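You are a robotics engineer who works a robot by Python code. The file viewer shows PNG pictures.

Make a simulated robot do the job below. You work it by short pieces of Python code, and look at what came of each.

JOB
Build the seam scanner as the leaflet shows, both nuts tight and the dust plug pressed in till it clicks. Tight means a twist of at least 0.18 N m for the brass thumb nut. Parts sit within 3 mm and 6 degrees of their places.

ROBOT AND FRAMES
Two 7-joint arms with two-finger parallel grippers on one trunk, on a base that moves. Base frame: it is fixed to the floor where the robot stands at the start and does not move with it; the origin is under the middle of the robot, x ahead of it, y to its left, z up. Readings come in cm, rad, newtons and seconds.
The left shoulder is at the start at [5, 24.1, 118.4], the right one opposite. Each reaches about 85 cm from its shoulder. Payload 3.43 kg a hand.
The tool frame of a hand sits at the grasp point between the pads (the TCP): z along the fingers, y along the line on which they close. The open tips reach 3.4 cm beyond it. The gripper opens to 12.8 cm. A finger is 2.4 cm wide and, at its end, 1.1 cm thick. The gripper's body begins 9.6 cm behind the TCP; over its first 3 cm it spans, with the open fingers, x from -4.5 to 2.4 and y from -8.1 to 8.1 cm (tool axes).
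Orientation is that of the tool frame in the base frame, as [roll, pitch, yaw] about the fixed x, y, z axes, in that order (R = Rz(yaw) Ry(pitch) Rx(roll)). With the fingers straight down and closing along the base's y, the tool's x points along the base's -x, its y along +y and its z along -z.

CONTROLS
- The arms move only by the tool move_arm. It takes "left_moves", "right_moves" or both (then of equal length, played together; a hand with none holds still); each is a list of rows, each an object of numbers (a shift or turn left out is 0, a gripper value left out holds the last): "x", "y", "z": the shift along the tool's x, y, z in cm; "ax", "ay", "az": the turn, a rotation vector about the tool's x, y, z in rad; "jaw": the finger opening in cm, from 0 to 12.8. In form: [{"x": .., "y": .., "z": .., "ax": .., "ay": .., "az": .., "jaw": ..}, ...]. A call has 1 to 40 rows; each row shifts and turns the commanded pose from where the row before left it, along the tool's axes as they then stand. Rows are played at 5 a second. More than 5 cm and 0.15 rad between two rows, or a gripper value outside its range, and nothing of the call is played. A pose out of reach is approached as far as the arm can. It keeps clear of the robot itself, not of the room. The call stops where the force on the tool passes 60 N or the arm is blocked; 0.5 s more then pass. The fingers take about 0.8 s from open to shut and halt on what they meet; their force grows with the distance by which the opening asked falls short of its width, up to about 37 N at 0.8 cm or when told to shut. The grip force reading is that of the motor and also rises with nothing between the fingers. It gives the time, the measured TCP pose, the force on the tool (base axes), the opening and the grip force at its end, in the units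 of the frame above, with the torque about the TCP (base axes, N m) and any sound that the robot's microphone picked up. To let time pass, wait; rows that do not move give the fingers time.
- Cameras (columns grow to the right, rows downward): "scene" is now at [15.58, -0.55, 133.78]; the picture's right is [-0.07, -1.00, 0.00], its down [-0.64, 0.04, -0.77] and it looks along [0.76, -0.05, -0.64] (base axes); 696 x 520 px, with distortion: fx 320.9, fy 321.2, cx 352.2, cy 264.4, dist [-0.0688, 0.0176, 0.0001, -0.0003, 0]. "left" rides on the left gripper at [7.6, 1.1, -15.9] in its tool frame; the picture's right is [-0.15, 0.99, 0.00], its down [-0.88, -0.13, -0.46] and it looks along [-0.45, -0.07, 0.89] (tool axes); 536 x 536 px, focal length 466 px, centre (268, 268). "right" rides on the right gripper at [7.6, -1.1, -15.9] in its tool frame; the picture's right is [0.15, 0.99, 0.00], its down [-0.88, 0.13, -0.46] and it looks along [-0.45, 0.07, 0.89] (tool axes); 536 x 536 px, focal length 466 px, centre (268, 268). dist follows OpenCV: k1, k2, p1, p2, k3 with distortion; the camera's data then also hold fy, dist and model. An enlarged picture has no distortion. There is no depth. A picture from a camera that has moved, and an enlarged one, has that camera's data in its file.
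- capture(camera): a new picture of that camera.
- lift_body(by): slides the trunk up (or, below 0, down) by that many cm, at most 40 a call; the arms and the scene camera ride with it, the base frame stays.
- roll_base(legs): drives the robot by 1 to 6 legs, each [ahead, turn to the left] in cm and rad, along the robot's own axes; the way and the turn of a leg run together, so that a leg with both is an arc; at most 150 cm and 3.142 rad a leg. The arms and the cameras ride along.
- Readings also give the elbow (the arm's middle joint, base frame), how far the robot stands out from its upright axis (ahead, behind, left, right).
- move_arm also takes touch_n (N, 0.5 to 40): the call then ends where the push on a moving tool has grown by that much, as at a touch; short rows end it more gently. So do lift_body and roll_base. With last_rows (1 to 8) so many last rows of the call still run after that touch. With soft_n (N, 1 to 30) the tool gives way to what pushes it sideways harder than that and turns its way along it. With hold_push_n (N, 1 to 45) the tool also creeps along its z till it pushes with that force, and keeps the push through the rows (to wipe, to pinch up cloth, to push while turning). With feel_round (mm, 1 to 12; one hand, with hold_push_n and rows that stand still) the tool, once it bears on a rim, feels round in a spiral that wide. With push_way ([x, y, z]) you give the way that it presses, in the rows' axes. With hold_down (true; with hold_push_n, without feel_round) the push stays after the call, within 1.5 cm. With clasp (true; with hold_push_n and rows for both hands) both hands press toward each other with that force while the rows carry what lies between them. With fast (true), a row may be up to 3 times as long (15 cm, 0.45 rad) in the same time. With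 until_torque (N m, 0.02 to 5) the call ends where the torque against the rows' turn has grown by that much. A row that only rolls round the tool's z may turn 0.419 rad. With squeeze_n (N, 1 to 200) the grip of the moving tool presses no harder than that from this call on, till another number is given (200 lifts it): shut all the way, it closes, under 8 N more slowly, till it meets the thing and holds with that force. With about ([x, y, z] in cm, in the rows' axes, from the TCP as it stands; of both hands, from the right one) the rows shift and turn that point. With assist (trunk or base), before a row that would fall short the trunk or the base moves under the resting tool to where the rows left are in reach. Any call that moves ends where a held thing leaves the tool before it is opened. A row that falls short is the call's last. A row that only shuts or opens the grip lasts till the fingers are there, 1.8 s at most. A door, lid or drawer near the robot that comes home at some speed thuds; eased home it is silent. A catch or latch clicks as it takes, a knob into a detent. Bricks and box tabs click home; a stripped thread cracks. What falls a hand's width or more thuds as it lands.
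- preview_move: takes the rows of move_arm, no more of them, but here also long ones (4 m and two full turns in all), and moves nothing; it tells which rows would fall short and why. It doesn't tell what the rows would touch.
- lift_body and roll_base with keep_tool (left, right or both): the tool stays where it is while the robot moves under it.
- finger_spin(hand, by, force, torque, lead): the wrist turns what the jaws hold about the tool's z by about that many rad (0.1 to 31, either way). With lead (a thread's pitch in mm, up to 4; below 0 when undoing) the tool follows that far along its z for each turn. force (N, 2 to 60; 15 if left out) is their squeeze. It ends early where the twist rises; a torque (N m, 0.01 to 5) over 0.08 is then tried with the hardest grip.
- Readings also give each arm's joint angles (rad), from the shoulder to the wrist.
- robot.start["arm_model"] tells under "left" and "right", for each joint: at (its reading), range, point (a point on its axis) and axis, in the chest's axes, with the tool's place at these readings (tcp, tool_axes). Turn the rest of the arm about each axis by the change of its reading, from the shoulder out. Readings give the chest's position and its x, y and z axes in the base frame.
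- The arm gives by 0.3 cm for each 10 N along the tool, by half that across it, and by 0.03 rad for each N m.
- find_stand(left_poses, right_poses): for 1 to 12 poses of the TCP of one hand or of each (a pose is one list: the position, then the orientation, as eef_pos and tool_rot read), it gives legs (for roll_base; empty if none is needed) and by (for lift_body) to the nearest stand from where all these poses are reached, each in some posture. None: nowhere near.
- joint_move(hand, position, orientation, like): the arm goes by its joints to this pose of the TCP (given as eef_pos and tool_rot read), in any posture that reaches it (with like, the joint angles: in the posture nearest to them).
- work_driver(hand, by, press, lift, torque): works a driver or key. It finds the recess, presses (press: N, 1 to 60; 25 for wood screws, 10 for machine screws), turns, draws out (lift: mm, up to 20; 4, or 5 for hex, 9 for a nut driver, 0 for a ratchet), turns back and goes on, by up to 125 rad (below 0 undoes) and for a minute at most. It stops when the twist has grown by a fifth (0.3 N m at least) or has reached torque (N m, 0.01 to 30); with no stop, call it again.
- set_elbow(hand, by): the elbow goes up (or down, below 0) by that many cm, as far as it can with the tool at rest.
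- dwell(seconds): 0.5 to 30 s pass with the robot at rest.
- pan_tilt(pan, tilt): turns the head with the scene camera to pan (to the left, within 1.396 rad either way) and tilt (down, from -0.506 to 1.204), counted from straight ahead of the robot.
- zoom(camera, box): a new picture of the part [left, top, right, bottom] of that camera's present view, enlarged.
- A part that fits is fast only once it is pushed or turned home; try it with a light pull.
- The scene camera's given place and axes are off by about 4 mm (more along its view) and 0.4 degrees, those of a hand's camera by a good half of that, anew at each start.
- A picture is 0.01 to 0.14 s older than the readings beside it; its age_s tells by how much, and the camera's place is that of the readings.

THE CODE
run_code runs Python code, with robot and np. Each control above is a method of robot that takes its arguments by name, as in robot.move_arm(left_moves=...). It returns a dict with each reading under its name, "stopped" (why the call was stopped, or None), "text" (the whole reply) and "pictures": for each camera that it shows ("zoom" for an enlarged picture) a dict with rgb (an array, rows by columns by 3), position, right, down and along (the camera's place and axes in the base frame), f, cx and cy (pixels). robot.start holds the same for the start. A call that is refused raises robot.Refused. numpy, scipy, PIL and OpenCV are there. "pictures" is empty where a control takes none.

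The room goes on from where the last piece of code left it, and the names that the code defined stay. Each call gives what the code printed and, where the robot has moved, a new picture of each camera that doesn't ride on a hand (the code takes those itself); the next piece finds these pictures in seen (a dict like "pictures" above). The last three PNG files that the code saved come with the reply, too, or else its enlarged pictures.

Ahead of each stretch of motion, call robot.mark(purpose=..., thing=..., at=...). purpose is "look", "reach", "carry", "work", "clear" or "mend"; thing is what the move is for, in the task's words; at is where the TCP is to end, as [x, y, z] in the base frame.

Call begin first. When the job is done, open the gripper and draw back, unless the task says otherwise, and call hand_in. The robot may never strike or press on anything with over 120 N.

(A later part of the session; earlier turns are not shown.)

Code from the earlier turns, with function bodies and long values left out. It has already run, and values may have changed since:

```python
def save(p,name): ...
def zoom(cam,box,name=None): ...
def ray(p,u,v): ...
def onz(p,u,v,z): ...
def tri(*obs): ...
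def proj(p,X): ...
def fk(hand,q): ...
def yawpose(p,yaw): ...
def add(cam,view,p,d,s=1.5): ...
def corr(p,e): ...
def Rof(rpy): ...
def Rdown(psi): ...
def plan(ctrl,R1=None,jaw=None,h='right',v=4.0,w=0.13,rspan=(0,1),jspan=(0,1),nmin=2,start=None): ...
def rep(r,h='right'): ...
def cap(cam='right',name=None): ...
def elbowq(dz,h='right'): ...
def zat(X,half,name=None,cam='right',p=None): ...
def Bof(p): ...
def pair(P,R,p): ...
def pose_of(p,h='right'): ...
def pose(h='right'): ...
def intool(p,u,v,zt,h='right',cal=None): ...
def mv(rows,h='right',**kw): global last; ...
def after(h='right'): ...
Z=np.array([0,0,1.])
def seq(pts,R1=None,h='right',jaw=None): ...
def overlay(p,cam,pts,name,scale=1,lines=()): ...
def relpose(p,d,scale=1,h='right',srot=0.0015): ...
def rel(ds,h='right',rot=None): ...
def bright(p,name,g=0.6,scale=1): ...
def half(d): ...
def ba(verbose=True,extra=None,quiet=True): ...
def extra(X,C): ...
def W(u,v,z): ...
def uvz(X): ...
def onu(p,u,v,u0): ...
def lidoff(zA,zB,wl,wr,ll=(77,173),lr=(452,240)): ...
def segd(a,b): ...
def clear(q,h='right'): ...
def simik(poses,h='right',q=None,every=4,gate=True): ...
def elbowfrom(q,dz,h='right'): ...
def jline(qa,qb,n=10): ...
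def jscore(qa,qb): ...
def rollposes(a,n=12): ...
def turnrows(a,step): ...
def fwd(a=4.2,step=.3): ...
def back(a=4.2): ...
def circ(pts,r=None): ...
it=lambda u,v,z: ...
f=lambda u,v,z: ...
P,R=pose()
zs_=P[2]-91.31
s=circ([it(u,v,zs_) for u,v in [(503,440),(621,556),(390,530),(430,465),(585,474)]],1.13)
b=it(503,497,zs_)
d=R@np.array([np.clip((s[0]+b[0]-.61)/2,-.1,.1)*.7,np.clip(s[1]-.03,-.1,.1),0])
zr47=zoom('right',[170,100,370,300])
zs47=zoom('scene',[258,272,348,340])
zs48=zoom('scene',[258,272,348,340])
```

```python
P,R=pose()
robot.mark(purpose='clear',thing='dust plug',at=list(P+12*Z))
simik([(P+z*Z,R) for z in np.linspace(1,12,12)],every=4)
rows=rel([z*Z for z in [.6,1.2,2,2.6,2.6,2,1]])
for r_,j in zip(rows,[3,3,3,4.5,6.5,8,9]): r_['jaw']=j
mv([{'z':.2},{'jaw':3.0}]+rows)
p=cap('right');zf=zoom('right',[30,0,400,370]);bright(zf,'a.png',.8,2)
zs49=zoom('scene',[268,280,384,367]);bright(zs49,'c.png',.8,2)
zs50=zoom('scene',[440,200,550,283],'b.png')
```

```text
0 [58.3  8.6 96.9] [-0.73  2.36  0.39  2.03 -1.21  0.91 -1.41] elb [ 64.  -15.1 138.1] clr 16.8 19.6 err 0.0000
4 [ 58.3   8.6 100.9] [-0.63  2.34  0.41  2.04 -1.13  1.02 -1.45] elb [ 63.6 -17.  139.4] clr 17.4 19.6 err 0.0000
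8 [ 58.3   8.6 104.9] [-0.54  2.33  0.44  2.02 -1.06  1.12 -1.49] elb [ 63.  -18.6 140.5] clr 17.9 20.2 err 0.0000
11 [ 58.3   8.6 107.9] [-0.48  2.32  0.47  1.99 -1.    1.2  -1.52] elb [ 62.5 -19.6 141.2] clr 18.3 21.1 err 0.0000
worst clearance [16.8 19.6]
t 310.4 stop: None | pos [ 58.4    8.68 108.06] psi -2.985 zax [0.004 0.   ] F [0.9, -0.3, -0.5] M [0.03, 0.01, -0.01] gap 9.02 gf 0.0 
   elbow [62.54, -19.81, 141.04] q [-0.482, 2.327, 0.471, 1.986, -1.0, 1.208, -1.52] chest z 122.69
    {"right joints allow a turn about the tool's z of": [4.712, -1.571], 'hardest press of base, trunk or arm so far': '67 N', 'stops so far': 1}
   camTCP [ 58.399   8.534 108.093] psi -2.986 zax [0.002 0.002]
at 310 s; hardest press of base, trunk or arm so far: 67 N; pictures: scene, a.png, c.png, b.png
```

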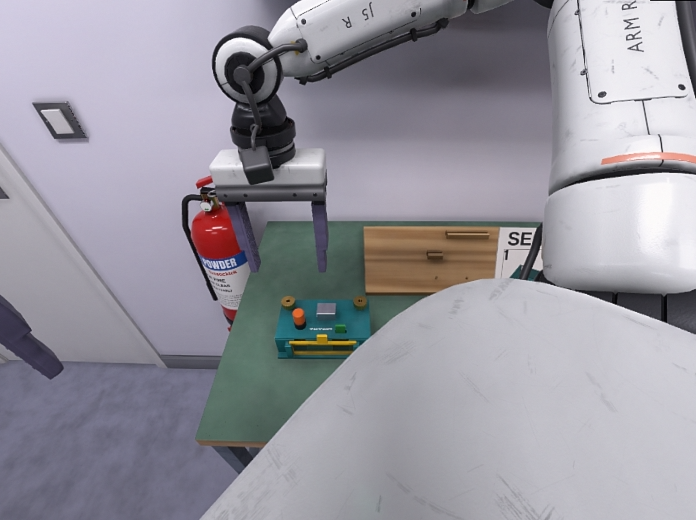

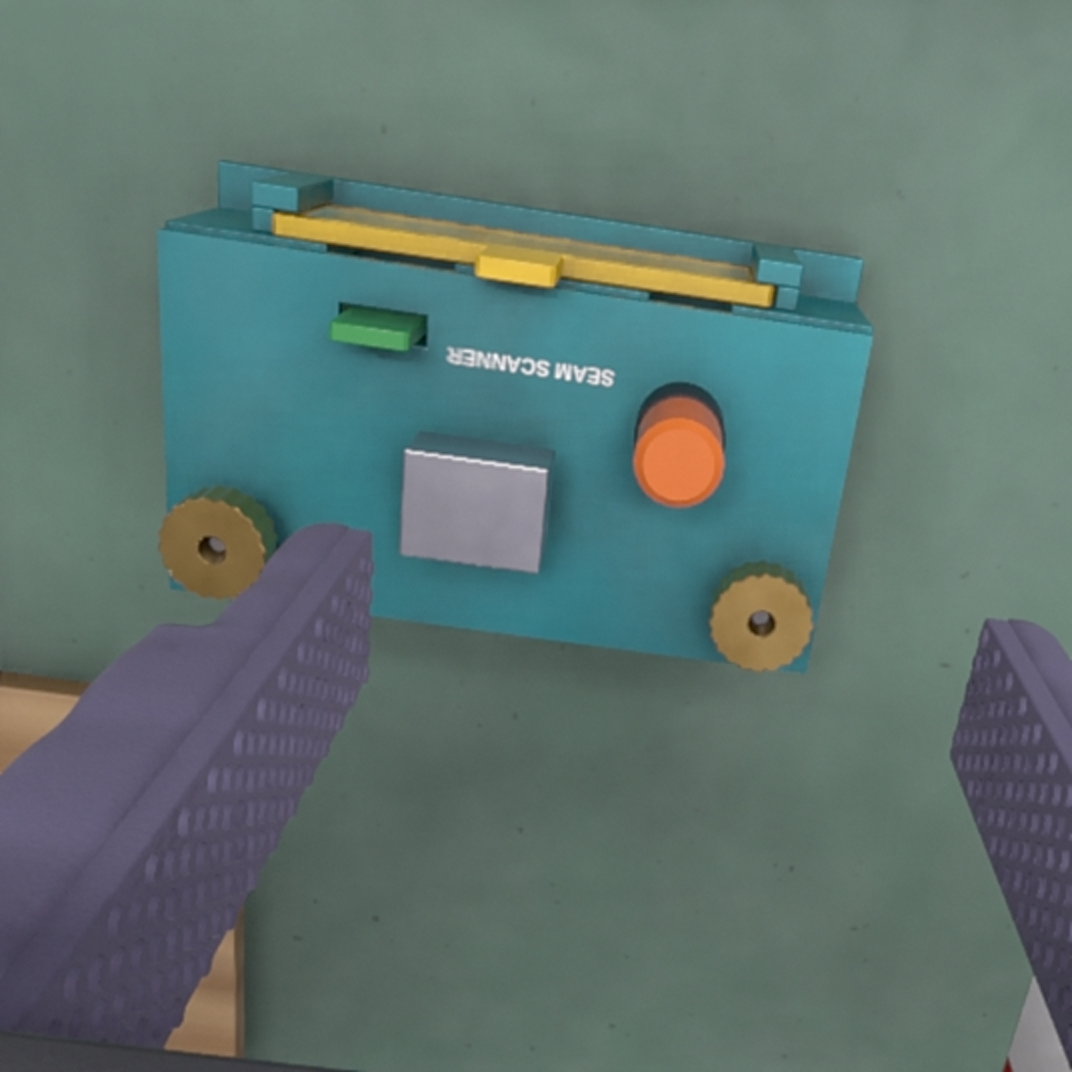

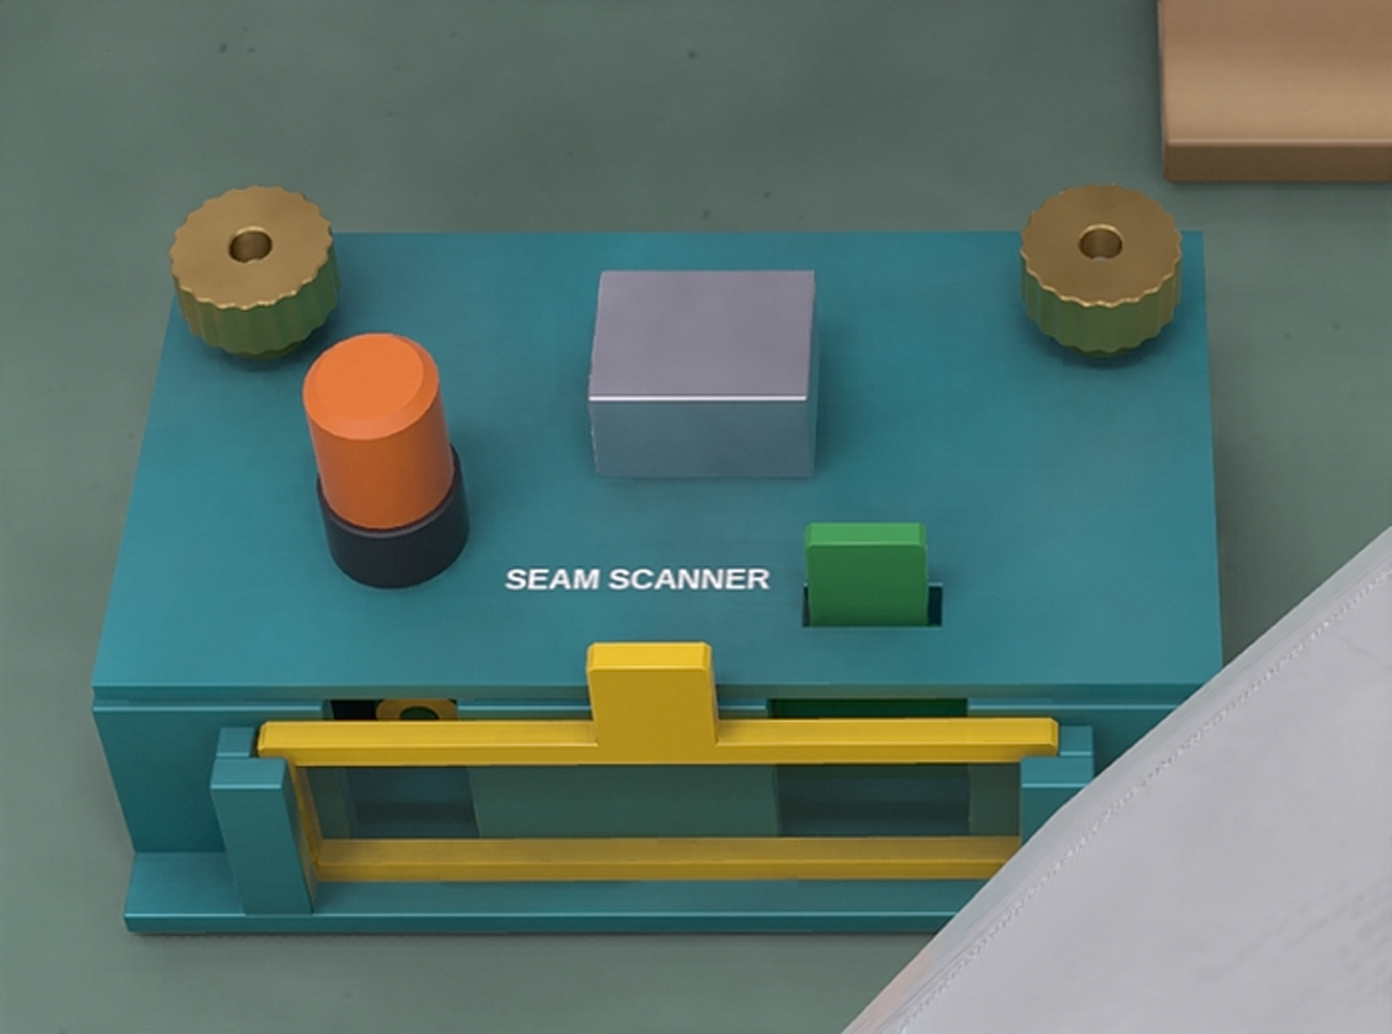

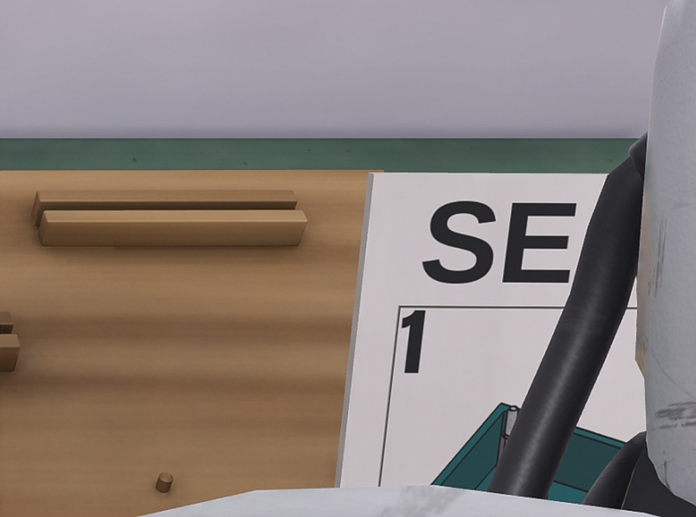

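Request:
hand_in()

```text
Handed in.
```

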